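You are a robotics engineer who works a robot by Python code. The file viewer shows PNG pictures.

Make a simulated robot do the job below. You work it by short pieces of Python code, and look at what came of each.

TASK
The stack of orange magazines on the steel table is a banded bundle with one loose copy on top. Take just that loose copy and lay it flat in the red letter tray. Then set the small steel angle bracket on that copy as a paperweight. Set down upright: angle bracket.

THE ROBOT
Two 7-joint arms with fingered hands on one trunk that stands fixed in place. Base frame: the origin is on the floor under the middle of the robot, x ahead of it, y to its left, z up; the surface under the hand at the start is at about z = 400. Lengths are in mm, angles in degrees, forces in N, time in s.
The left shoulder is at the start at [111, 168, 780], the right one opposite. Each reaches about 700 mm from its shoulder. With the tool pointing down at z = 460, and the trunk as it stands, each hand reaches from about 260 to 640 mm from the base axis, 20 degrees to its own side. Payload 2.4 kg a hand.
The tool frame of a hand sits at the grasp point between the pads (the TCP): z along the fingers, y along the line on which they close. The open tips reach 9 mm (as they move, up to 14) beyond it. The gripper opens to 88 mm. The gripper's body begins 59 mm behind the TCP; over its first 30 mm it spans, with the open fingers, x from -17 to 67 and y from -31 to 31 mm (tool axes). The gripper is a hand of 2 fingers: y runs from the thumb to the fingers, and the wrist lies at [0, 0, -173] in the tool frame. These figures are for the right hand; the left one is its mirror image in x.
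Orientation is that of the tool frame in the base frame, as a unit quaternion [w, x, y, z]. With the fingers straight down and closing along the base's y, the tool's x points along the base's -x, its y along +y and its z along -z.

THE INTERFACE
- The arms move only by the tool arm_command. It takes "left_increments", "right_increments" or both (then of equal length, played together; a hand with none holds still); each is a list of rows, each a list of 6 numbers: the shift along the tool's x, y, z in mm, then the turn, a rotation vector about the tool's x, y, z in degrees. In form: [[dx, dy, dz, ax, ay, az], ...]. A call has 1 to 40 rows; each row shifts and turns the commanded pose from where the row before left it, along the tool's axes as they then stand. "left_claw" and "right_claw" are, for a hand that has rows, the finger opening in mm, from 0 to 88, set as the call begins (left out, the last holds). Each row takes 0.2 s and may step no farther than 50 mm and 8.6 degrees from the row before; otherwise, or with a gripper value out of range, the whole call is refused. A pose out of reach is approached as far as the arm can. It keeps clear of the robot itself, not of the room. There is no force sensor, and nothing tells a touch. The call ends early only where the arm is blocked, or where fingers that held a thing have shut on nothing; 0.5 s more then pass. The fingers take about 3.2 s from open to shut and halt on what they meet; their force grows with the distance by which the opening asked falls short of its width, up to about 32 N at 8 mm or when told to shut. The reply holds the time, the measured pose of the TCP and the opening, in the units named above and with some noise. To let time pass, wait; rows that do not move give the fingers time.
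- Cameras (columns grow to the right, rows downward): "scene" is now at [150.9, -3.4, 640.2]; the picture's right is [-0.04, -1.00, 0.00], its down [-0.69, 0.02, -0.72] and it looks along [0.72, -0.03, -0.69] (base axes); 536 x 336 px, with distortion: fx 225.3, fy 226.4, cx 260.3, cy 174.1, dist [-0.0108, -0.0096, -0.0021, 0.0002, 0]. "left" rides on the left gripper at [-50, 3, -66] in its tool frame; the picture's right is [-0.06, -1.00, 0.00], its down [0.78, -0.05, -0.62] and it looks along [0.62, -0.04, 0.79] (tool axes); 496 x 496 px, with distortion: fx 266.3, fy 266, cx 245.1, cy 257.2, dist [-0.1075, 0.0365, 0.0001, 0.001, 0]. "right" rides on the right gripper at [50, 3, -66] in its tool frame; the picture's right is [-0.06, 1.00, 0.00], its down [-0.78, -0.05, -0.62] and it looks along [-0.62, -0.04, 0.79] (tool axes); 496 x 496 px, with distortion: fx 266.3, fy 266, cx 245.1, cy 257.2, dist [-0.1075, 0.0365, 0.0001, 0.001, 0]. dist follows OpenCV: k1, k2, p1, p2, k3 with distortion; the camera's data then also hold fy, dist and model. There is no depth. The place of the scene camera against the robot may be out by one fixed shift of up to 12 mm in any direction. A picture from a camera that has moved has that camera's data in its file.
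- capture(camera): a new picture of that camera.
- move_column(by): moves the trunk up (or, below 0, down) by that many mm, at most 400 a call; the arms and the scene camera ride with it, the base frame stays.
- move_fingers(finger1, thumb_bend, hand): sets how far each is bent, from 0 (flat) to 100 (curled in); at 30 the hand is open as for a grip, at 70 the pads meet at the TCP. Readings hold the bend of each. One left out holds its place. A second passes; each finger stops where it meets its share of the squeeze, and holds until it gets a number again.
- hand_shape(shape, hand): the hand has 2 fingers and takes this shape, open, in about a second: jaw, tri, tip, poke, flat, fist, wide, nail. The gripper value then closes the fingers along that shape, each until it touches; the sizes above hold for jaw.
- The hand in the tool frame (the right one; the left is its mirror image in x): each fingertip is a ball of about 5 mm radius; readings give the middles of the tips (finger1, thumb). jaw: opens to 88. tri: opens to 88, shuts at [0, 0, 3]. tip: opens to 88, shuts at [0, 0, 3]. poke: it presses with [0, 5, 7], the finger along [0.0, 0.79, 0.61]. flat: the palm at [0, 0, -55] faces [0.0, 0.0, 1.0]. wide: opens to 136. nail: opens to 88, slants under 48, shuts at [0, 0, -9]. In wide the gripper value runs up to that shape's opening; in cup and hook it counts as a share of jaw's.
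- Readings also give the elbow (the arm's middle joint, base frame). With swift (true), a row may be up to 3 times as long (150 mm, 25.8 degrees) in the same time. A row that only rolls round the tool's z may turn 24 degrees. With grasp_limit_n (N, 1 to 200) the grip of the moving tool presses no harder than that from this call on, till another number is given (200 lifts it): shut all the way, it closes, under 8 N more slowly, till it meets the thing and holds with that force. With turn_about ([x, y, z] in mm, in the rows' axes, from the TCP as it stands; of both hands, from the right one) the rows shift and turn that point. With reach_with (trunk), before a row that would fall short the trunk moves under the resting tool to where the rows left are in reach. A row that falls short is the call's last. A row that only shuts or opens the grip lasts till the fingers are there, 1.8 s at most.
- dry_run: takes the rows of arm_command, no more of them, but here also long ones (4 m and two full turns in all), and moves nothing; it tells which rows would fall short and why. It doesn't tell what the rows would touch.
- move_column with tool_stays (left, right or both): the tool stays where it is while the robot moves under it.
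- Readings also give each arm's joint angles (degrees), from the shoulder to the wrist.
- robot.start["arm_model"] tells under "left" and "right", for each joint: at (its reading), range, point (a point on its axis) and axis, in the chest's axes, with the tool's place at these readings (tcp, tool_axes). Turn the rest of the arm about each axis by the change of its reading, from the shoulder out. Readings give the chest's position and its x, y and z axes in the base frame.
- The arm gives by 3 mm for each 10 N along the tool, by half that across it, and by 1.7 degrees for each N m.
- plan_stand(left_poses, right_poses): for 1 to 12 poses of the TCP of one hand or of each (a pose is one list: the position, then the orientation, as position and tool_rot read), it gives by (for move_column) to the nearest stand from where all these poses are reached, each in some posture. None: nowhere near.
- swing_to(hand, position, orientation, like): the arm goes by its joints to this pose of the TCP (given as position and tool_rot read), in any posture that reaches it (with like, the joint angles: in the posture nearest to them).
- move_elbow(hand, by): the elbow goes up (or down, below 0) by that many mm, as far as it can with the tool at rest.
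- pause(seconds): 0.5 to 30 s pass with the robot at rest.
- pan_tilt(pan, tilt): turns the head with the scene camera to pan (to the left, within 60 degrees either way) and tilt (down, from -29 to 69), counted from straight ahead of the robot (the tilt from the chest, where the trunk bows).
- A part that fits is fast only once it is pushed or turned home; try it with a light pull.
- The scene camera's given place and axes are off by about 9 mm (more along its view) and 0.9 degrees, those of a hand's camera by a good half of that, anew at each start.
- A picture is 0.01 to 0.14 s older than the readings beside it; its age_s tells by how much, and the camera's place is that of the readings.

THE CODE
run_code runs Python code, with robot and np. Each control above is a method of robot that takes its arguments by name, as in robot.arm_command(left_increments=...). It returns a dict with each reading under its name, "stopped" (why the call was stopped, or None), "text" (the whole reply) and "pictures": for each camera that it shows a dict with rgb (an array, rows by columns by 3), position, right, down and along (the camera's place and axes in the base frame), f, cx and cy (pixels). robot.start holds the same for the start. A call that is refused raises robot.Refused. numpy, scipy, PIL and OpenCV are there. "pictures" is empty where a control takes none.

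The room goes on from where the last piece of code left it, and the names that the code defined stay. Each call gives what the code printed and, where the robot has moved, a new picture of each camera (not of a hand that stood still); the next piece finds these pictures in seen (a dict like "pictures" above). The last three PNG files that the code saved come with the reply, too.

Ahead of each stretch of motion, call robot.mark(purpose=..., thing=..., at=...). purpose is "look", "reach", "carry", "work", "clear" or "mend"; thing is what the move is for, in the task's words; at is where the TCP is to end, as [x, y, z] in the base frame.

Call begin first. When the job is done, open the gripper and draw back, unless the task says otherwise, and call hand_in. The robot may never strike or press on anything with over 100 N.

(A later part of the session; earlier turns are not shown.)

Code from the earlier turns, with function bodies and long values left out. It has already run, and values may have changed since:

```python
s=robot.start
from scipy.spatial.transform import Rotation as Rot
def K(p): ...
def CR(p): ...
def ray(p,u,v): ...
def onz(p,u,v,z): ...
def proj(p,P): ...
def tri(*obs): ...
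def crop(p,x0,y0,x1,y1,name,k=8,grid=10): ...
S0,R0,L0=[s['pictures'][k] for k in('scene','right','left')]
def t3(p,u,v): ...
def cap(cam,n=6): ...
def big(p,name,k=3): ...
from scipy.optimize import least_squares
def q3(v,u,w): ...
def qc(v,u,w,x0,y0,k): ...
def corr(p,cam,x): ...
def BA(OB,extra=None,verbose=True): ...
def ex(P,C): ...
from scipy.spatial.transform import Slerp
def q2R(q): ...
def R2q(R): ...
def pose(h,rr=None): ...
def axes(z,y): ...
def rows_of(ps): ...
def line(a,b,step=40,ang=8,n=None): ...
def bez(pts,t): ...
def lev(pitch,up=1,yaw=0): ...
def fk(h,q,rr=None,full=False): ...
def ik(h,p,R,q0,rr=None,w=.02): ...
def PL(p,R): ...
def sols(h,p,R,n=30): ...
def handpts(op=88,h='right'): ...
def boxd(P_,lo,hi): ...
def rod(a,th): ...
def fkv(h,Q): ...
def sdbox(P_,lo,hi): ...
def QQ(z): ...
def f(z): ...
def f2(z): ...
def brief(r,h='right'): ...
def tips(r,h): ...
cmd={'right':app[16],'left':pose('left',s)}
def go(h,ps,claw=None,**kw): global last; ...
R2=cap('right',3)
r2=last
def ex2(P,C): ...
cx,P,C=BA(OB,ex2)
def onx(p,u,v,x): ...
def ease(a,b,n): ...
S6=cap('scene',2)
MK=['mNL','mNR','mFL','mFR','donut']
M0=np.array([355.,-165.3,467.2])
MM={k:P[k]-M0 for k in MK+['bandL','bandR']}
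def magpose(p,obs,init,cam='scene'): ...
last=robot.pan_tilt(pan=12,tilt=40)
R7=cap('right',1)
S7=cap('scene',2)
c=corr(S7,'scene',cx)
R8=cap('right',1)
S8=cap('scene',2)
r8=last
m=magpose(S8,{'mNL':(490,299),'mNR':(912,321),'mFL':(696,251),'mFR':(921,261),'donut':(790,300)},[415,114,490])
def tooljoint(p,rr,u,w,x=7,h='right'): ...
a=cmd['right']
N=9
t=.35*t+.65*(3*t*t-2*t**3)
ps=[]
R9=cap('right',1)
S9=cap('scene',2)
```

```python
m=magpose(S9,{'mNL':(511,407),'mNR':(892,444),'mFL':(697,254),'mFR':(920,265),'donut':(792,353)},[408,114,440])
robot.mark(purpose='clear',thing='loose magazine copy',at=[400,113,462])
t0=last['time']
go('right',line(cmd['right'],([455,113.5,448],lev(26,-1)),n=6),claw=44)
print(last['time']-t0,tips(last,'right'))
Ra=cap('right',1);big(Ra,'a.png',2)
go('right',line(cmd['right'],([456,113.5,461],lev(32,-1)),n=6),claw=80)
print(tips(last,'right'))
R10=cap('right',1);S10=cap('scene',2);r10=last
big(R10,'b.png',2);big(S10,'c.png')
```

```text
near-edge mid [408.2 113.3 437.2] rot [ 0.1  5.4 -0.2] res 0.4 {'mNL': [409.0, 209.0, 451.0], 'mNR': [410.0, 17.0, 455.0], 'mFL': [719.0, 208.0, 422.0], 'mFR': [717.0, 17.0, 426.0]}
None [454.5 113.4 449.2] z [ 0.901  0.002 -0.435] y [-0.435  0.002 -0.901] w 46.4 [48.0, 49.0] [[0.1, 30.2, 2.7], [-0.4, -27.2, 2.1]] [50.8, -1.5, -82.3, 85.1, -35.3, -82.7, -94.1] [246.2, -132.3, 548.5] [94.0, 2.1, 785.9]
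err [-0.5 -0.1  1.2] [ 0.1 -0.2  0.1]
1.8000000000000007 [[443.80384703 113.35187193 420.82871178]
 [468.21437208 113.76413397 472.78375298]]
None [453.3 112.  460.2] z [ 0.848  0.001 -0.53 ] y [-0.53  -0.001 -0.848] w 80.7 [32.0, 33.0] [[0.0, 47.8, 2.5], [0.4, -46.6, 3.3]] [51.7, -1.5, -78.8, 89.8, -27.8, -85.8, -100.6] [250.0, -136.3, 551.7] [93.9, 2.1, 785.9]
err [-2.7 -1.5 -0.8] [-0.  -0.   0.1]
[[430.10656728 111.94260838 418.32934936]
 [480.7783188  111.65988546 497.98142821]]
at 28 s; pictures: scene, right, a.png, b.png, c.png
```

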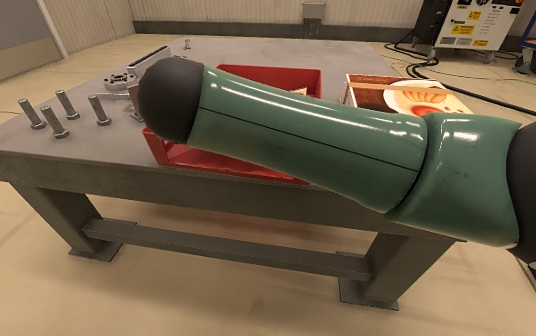

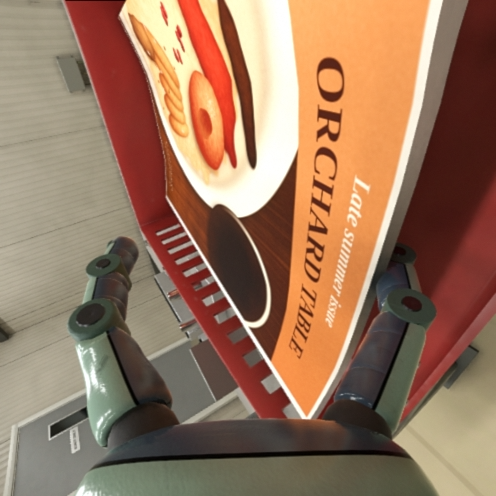

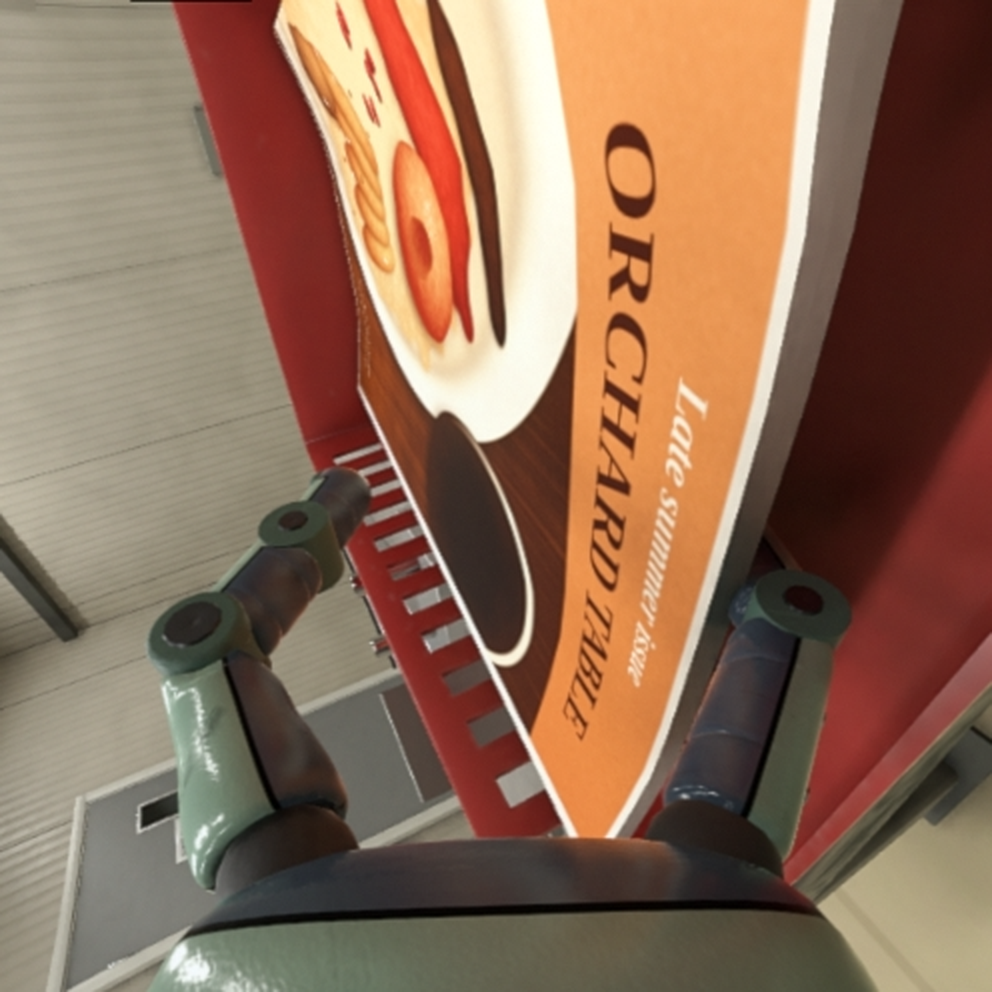

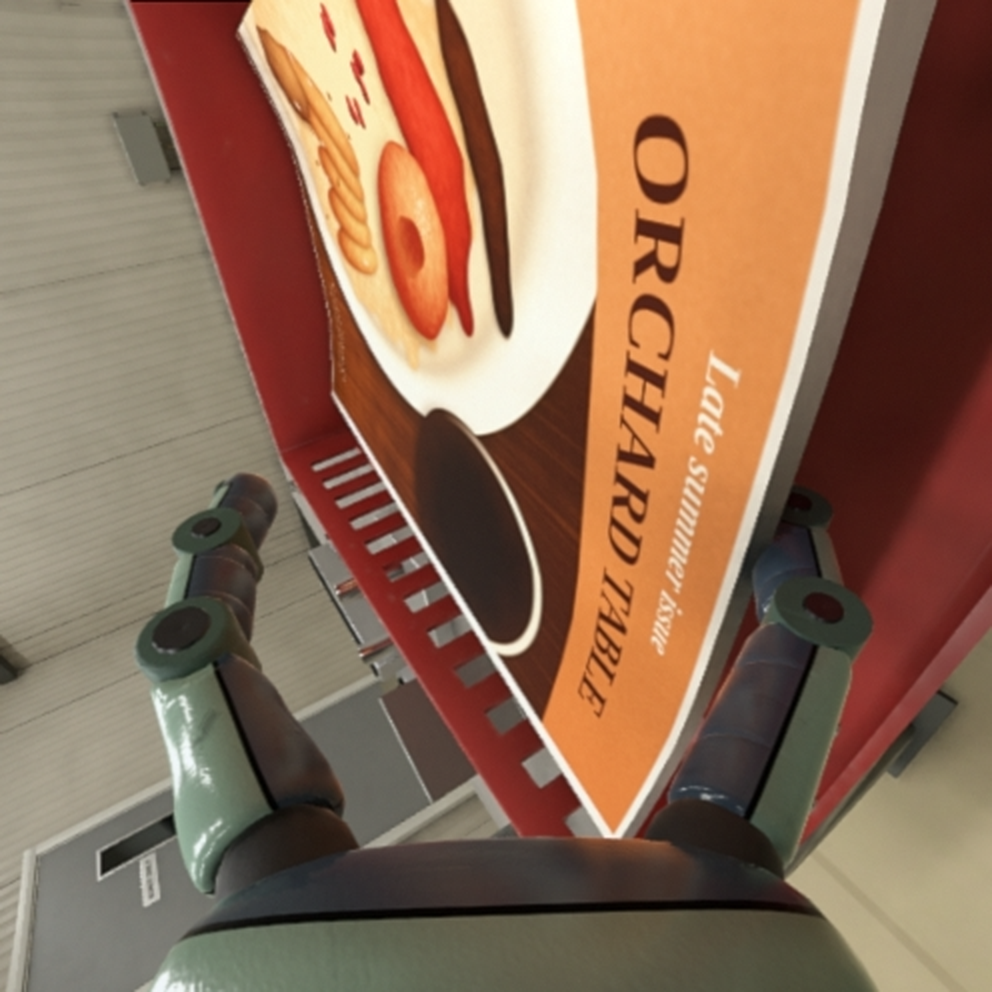

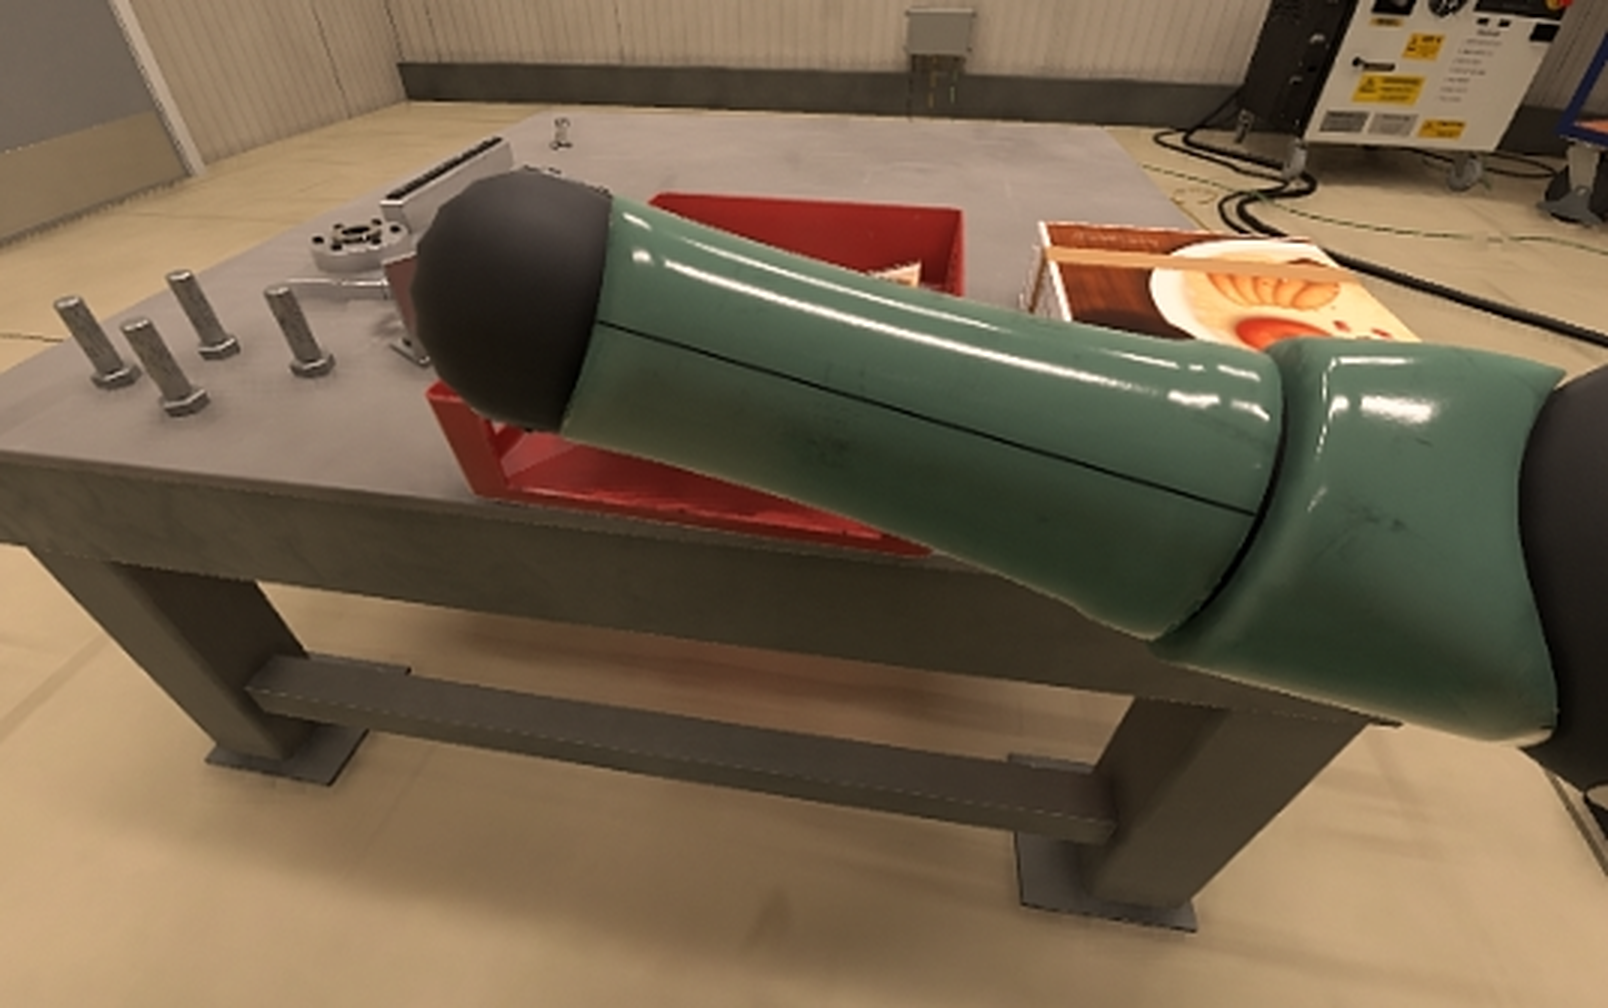

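```python
m=magpose(R10,{'mNL':(611*1.5,840*1.5),'mFL':(331*1.5,394*1.5),'mFR':(236*1.5,32*1.5),'donut':(411*1.5,243*1.5),'bandL':(541*1.5,720*1.5)},[408,114,440],'right')
print(robot.dry_run(right_increments=rows_of([cmd['right'],([444,113.5,461.5],lev(38,-1)),([408,113.5,463],lev(38,-1))]))['text'])
go('right',line(cmd['right'],([444,113.5,461.5],lev(38,-1)),n=4))
print(tips(last,'right'))
R11=cap('right',1);r11=last
big(R11,'b.png',2)
```

```text
near-edge mid [418.3 113.1 439.6] rot [ 0.2  5.8 -0.1] res 1.5 {'mNL': [420.0, 209.0, 453.0], 'mNR': [420.0, 17.0, 457.0], 'mFL': [729.0, 208.0, 422.0], 'mFR': [727.0, 17.0, 426.0]}
every row is in reach
right fingertips at the last pose, as now bent (base frame): [[378.0, 113.0, 425.0], [437.0, 113.0, 498.0]]
None [442.7 113.  461.7] z [ 0.788 -0.001 -0.616] y [-0.616 -0.005 -0.788] w 79.3 [34.0, 34.0] [[-0.3, 45.0, 2.8], [0.4, -46.6, 3.3]] [51.0, -1.9, -76.6, 92.8, -22.5, -89.1, -104.2] [248.5, -132.9, 549.9] [94.0, 2.1, 785.9]
err [-1.3 -0.5  0.2] [-0.3 -0.   0.1]
[[417.2055298  113.07068476 424.51187027]
 [473.98693775 112.83324143 496.39452   ]]
at 30 s; pictures: scene, right, b.png
```

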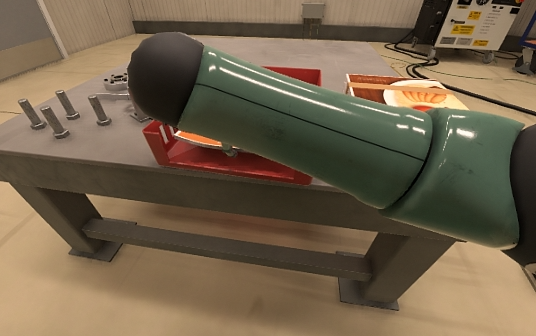

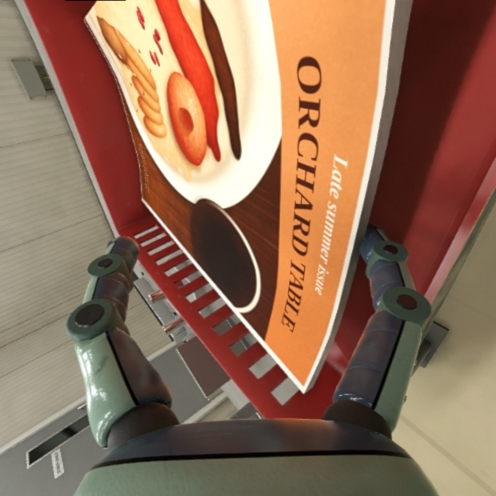

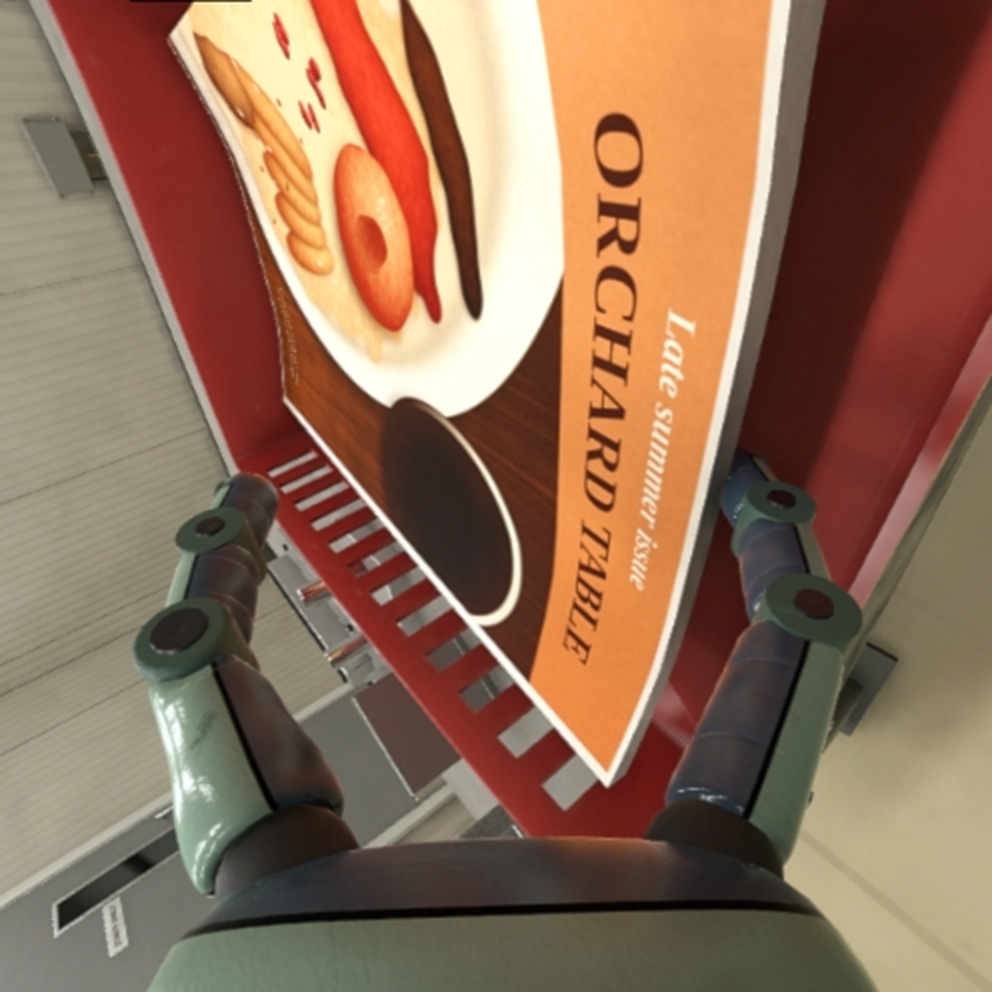

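```python
m=magpose(R11,{'mNL':(607*1.5,788*1.5),'mFL':(283*1.5,400*1.5),'mFR':(167*1.5,38*1.5),'donut':(371*1.5,241*1.5),'bandL':(530*1.5,681*1.5)},[408,114,440],'right')
go('right',line(cmd['right'],([425,113.5,458.5],lev(44,-1)),n=6))
print(tips(last,'right'))
R12=cap('right',1);r12=last;S12=cap('scene',1)
big(R12,'b.png',2);big(S12,'c.png')
```

```text
near-edge mid [416.6 111.5 433.4] rot [0.1 4.8 0.1] res 0.5 {'mNL': [417.0, 207.0, 447.0], 'mNR': [419.0, 15.0, 451.0], 'mFL': [727.0, 208.0, 421.0], 'mFR': [726.0, 16.0, 425.0]}
None [422.9 113.7 458.5] z [ 0.719 -0.002 -0.695] y [-0.695 -0.004 -0.719] w 80.3 [34.0, 34.0] [[-0.8, 44.6, 4.5], [0.4, -46.6, 3.3]] [49.5, -2.3, -75.2, 95.5, -18.2, -92.7, -106.6] [242.5, -133.2, 540.6] [93.9, 2.1, 785.9]
err [-2.1  0.2  0. ] [-0.2  0.   0.1]
[[395.12366939 114.32785957 423.31291074]
 [457.67244684 113.46785305 489.6998886 ]]
at 31 s; pictures: scene, right, b.png, c.png
```

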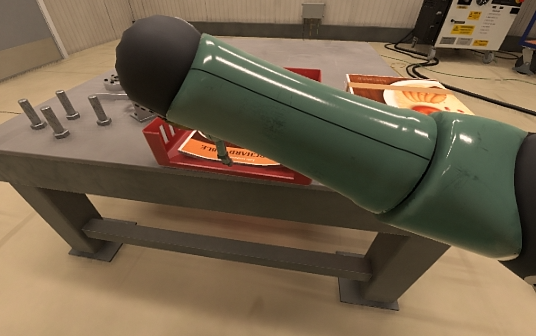

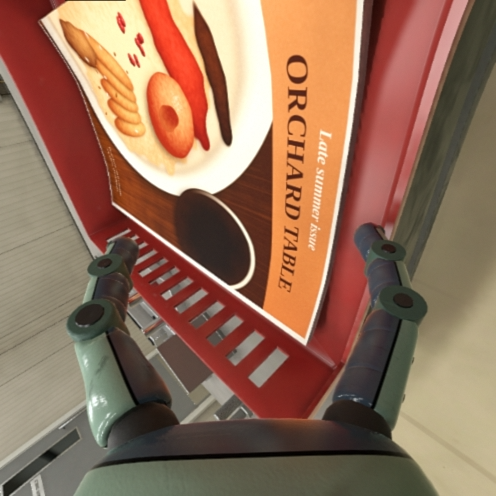

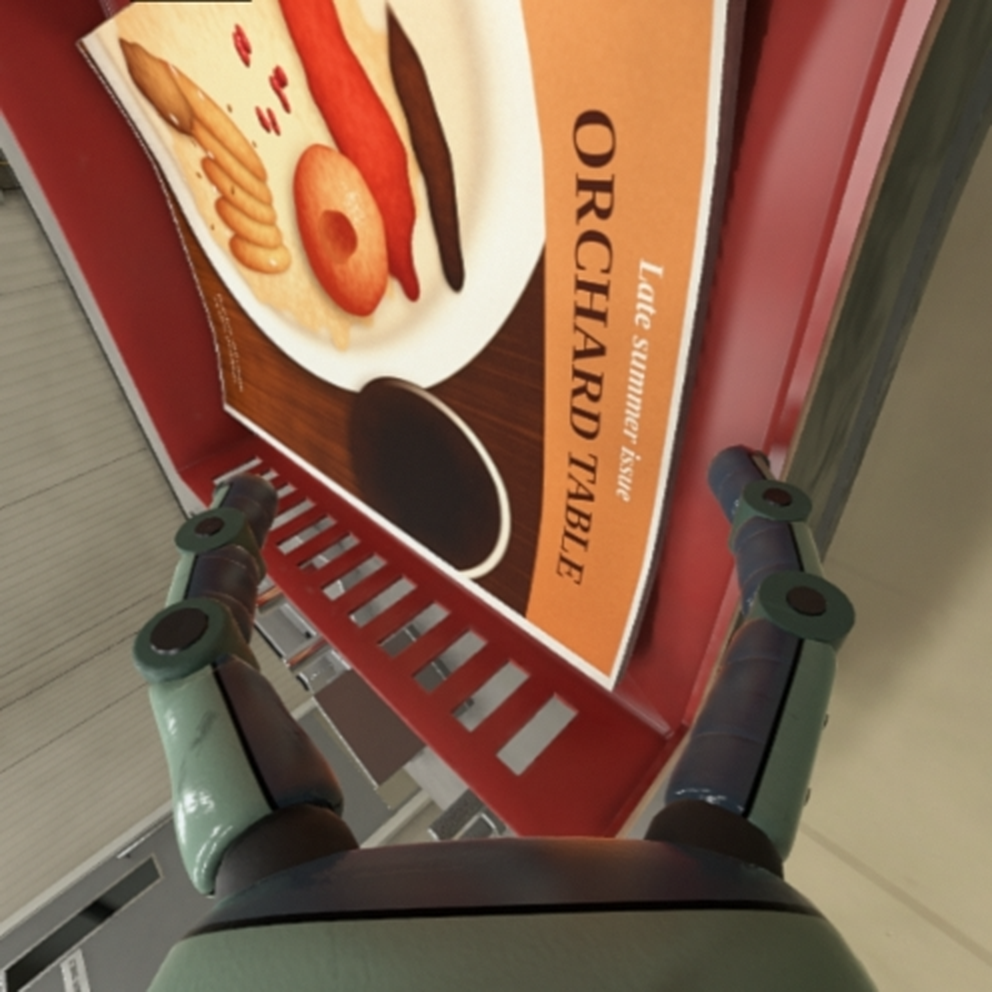

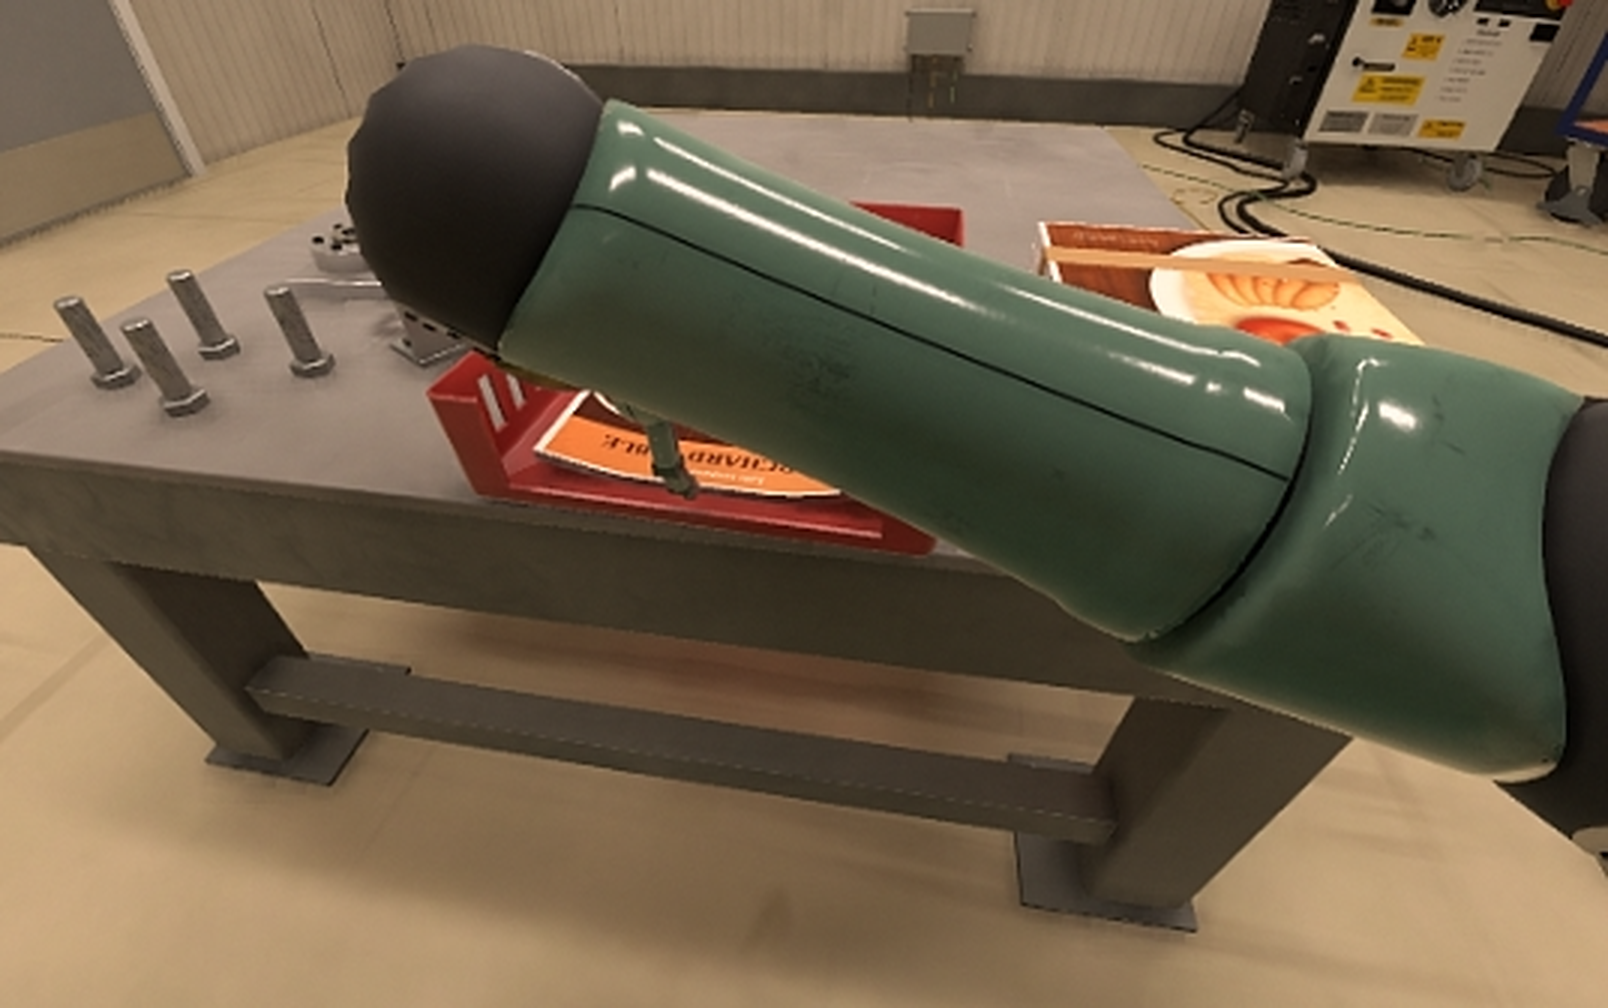

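```python
m=magpose(R12,{'mNL':(612*1.5,690*1.5),'mFL':(224*1.5,409*1.5),'mFR':(78*1.5,40*1.5),'donut':(339*1.5,234*1.5),'bandL':(524*1.5,616*1.5)},[408,114,440],'right')
a=cmd['right'];N=14;t=np.arange(1,N+1)/N;t=np.clip(.35*t+.65*(3*t*t-2*t**3),0,1)
sl=Slerp([0,1],Rot.concatenate([a[1],lev(55,-1,10)]))
psr=[(bez([a[0],[415,113,570],[450,0,590],[450,-170,590]],u),sl(u)) for u in t]
d=robot.dry_run(right_increments=rows_of([a]+psr));print(d['text'])
assert d['text'].startswith('every')
robot.mark(purpose='clear',thing='loose magazine copy',at=[450,-170,590])
go('right',psr)
S13=cap('scene',4)
def down(yaw):
    b=np.radians(yaw);return axes([0,0,-1],[-np.sin(b),np.cos(b),0])
cmd['left']=pose('left')
psl=ease(cmd['left'],([543,337,535],down(-29)),12)
d=robot.dry_run(left_increments=rows_of([cmd['left']]+psl+[([544,337,455],down(-29)),([544,337,545],down(-29)),([560,95,545],down(-29)),([560,95,464],down(-29))]));print(d['text'])
big(S13,'c.png')
```

```text
near-edge mid [415.4 110.8 407.6] rot [ 0.3 -0.2  0. ] res 0.7 {'mNL': [415.0, 207.0, 422.0], 'mNR': [416.0, 15.0, 425.0], 'mFL': [726.0, 206.0, 423.0], 'mFR': [724.0, 15.0, 426.0]}
every row is in reach
right fingertips at the last pose, as now bent (base frame): [[414.0, -177.0, 561.0], [487.0, -164.0, 614.0]]
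None [ 448.2 -172.6  591.2] z [ 0.567  0.098 -0.818] y [-0.805 -0.145 -0.575] w 80.3 [34.0, 34.0] [[-0.8, 44.6, 4.5], [0.4, -46.6, 3.3]] [43.7, 47.1, -21.9, 137.3, 39.9, -95.6, -141.6] [205.2, -361.1, 610.8] [97.2, 0.7, 785.9]
err [-1.8 -2.6  1.2] [-0.2 -0.1  0.1]
every row is in reach
left fingertips at the last pose, as now bent (base frame): [[584.0, 137.0, 463.0], [536.0, 51.0, 463.0]]
at 35 s; pictures: scene, right, c.png
```

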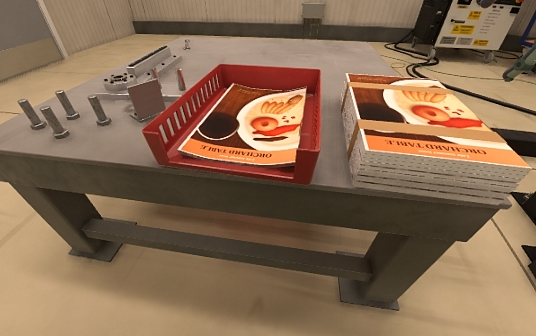

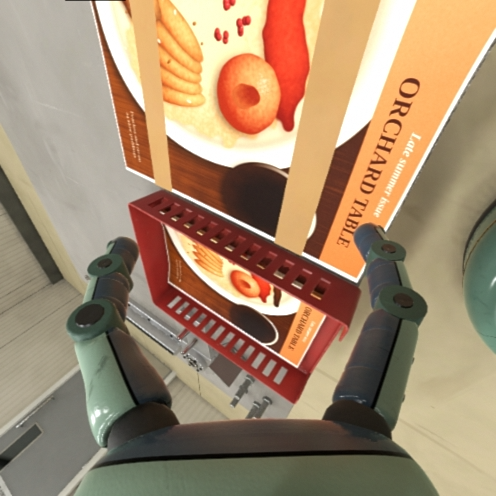

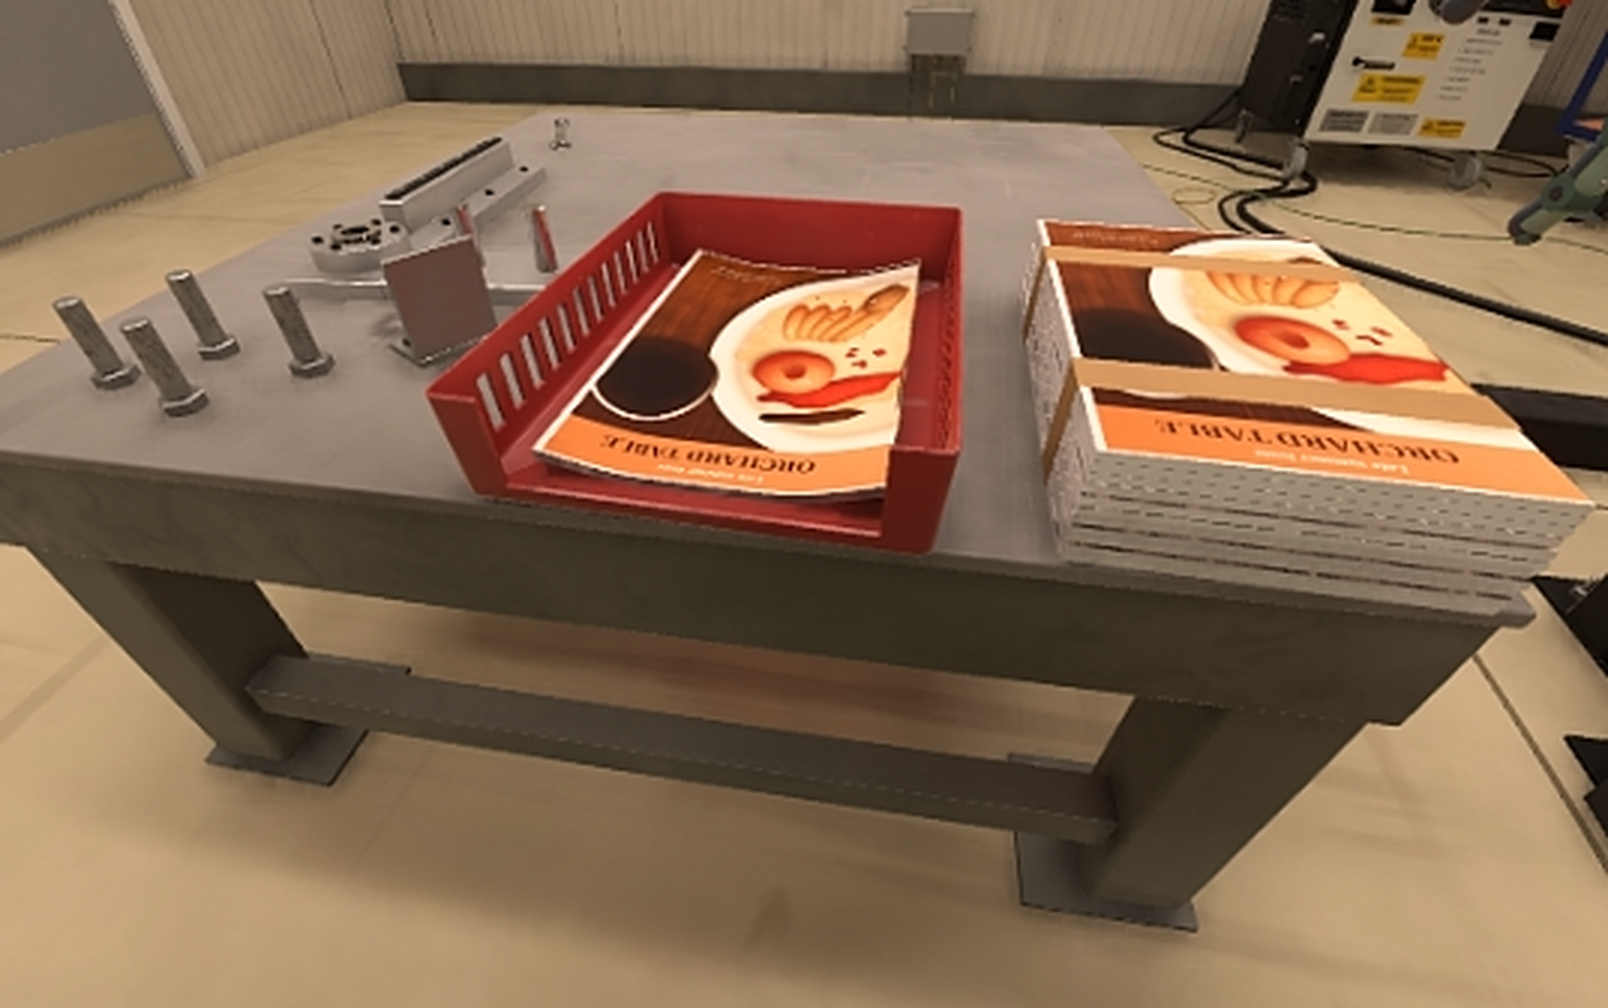

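```python
robot.mark(purpose='reach',thing='angle bracket',at=[544,337,455])
psl=ease(cmd['left'],([543,337,520],down(-29)),12)
go('left',psl,claw=44)
L1=cap('left',3);S14=cap('scene',4);r14=last
big(L1,'b.png',3);crop(S14,90,0,210,130,'c.png',10)
```

```text
None [542.  336.6 520.6] z [ 0.003 -0.003 -1.   ] y [ 0.48   0.877 -0.001] w 43.5 [50.0, 50.0] [[-0.3, 27.5, 3.5], [1.1, -27.2, 3.0]] [89.1, 51.1, -69.0, 65.2, -103.9, 86.6, -106.9] [292.1, 362.0, 714.5] [97.4, 0.8, 786.3]
err [-1.  -0.4  0.6] [-0.2 -0.2  0.3]
at 39 s; pictures: scene, left, b.png, c.png
```

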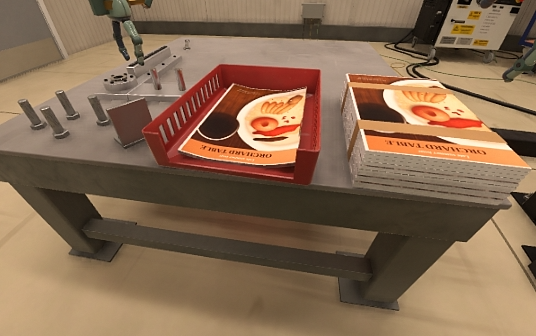

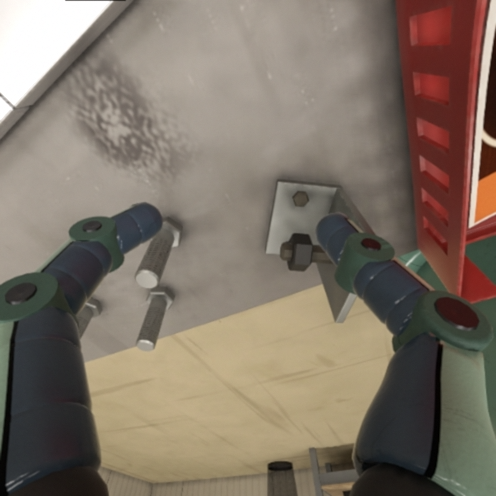

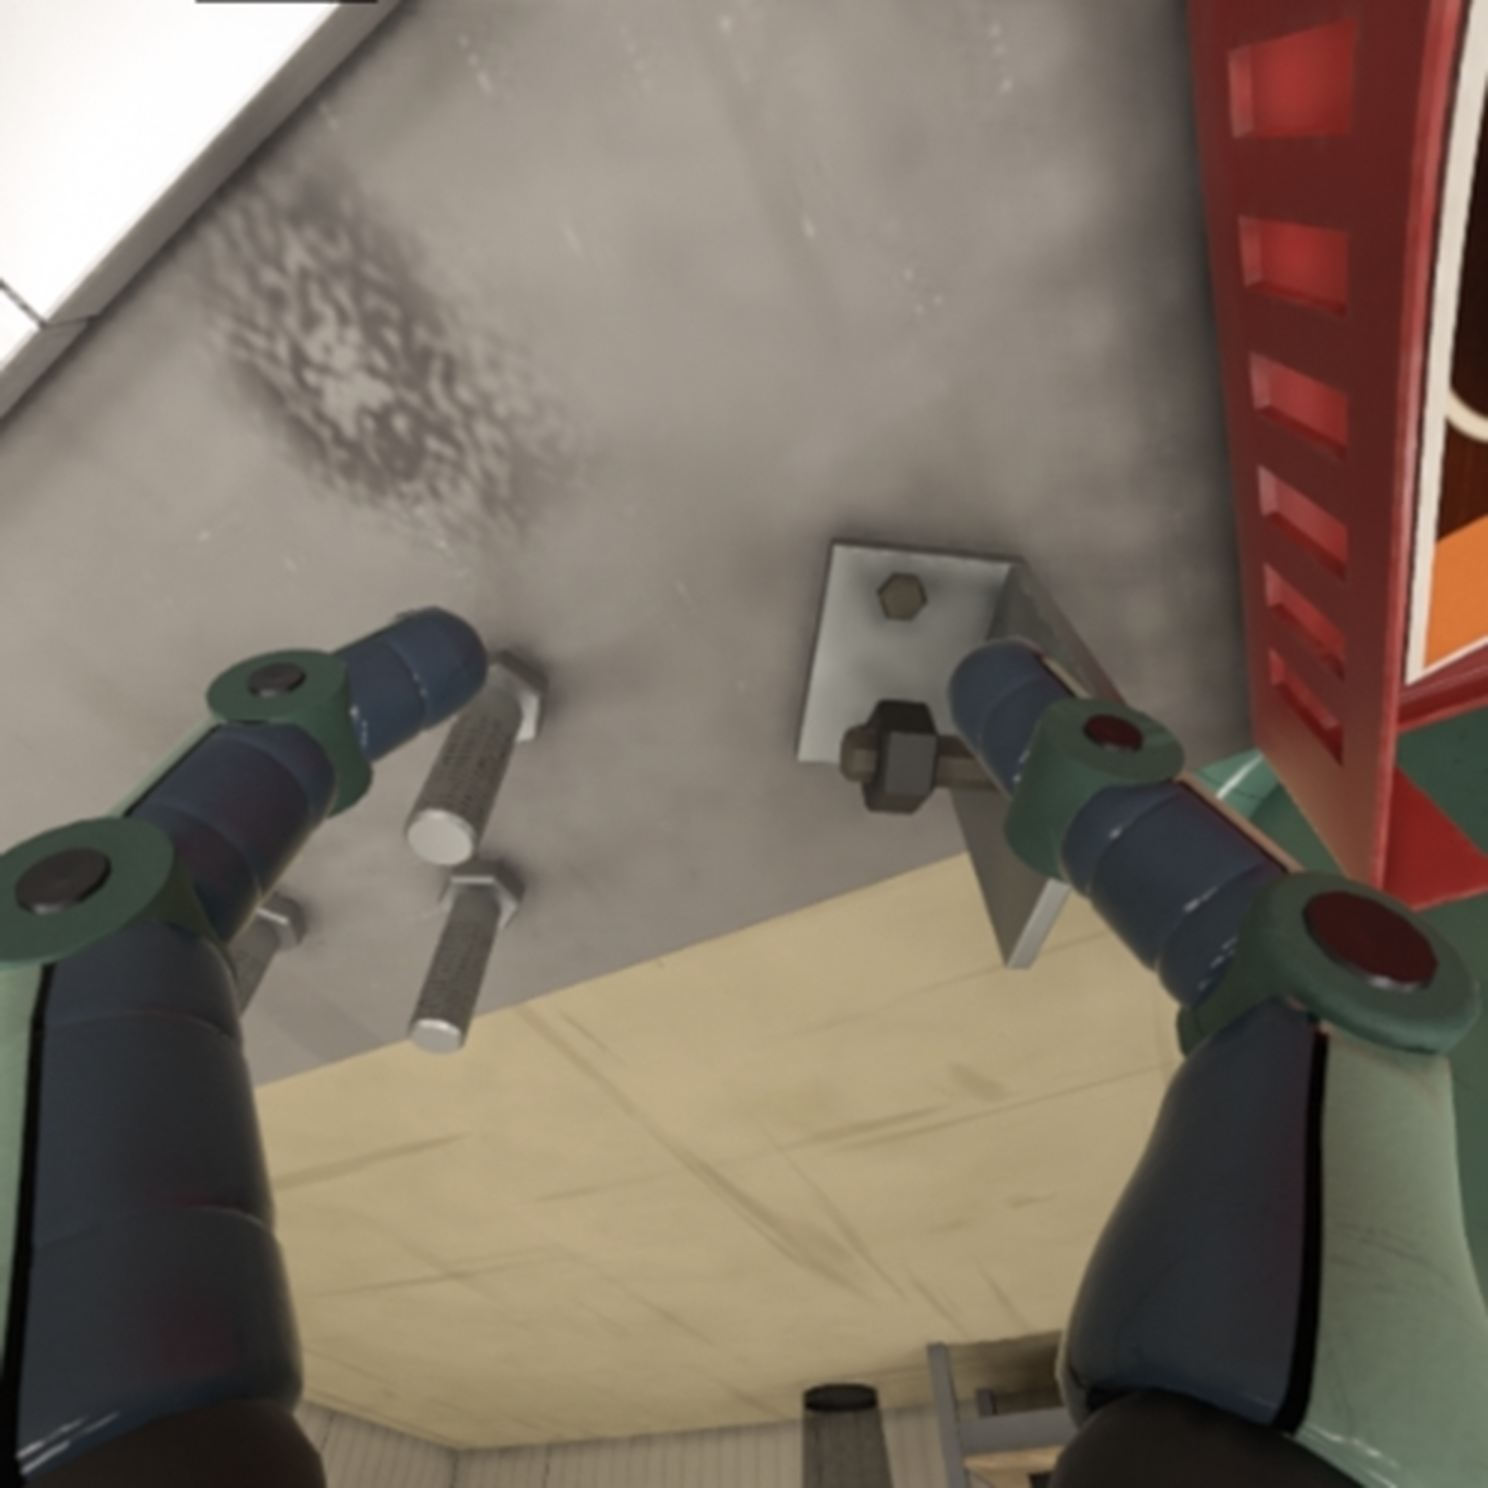

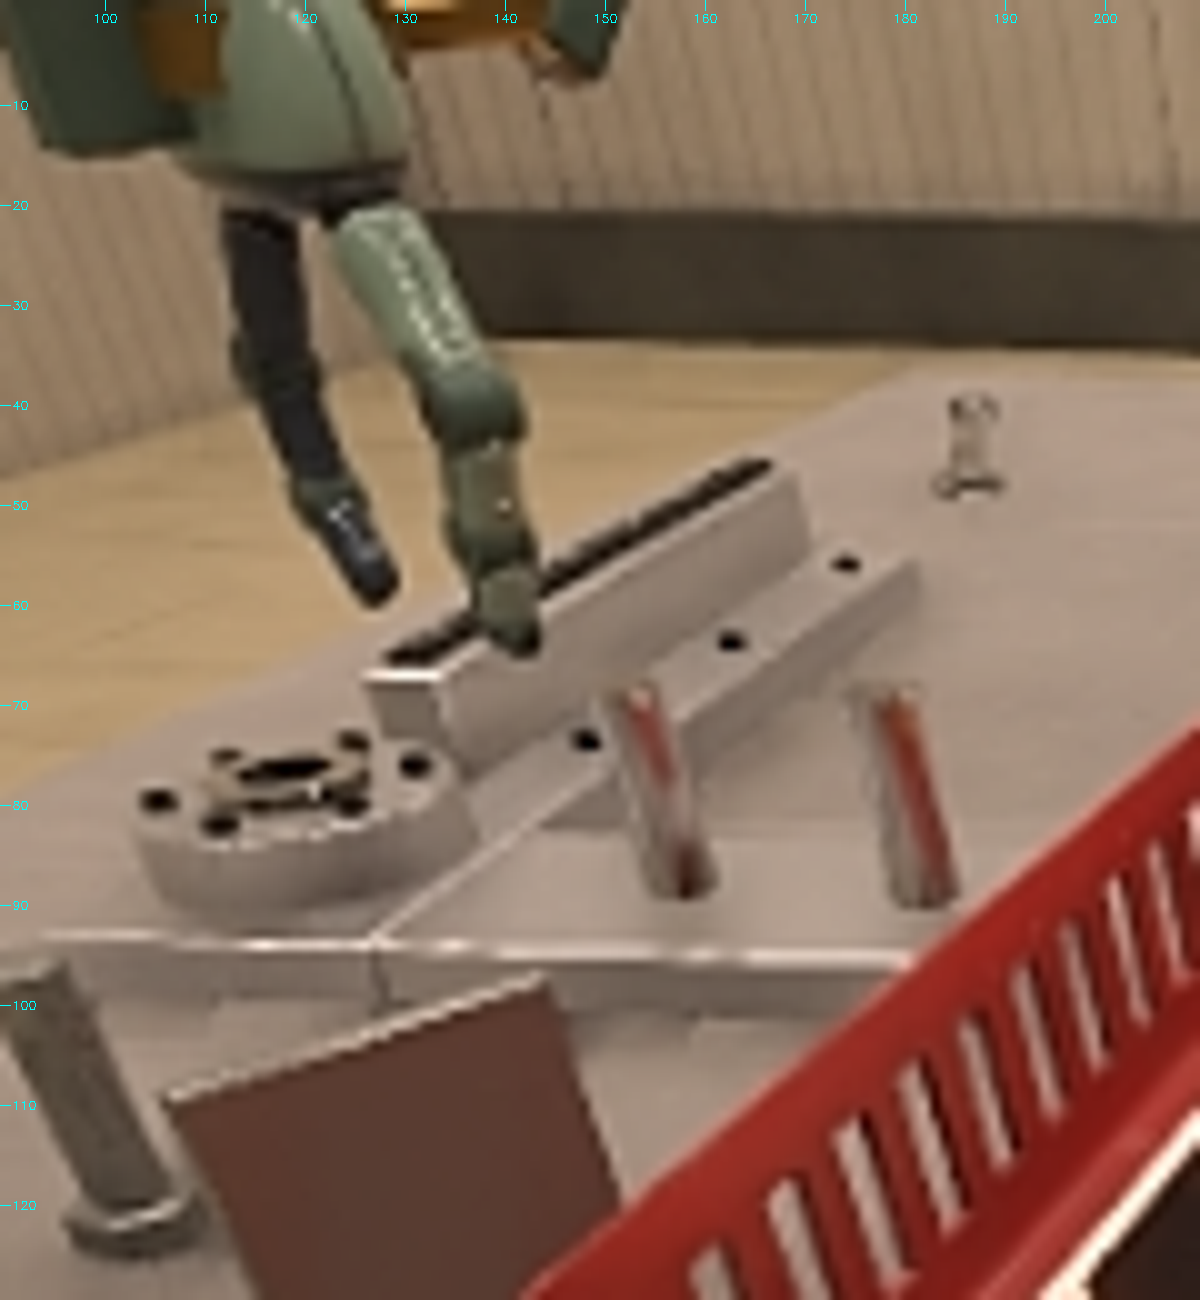

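```python
L1=cap('left',4);S14=cap('scene',6)
crop(S14,90,85,170,160,'a.png',16);crop(L1,255,165,385,335,'b.png',8)
```

```text
at 39 s; pictures: a.png, b.png
```

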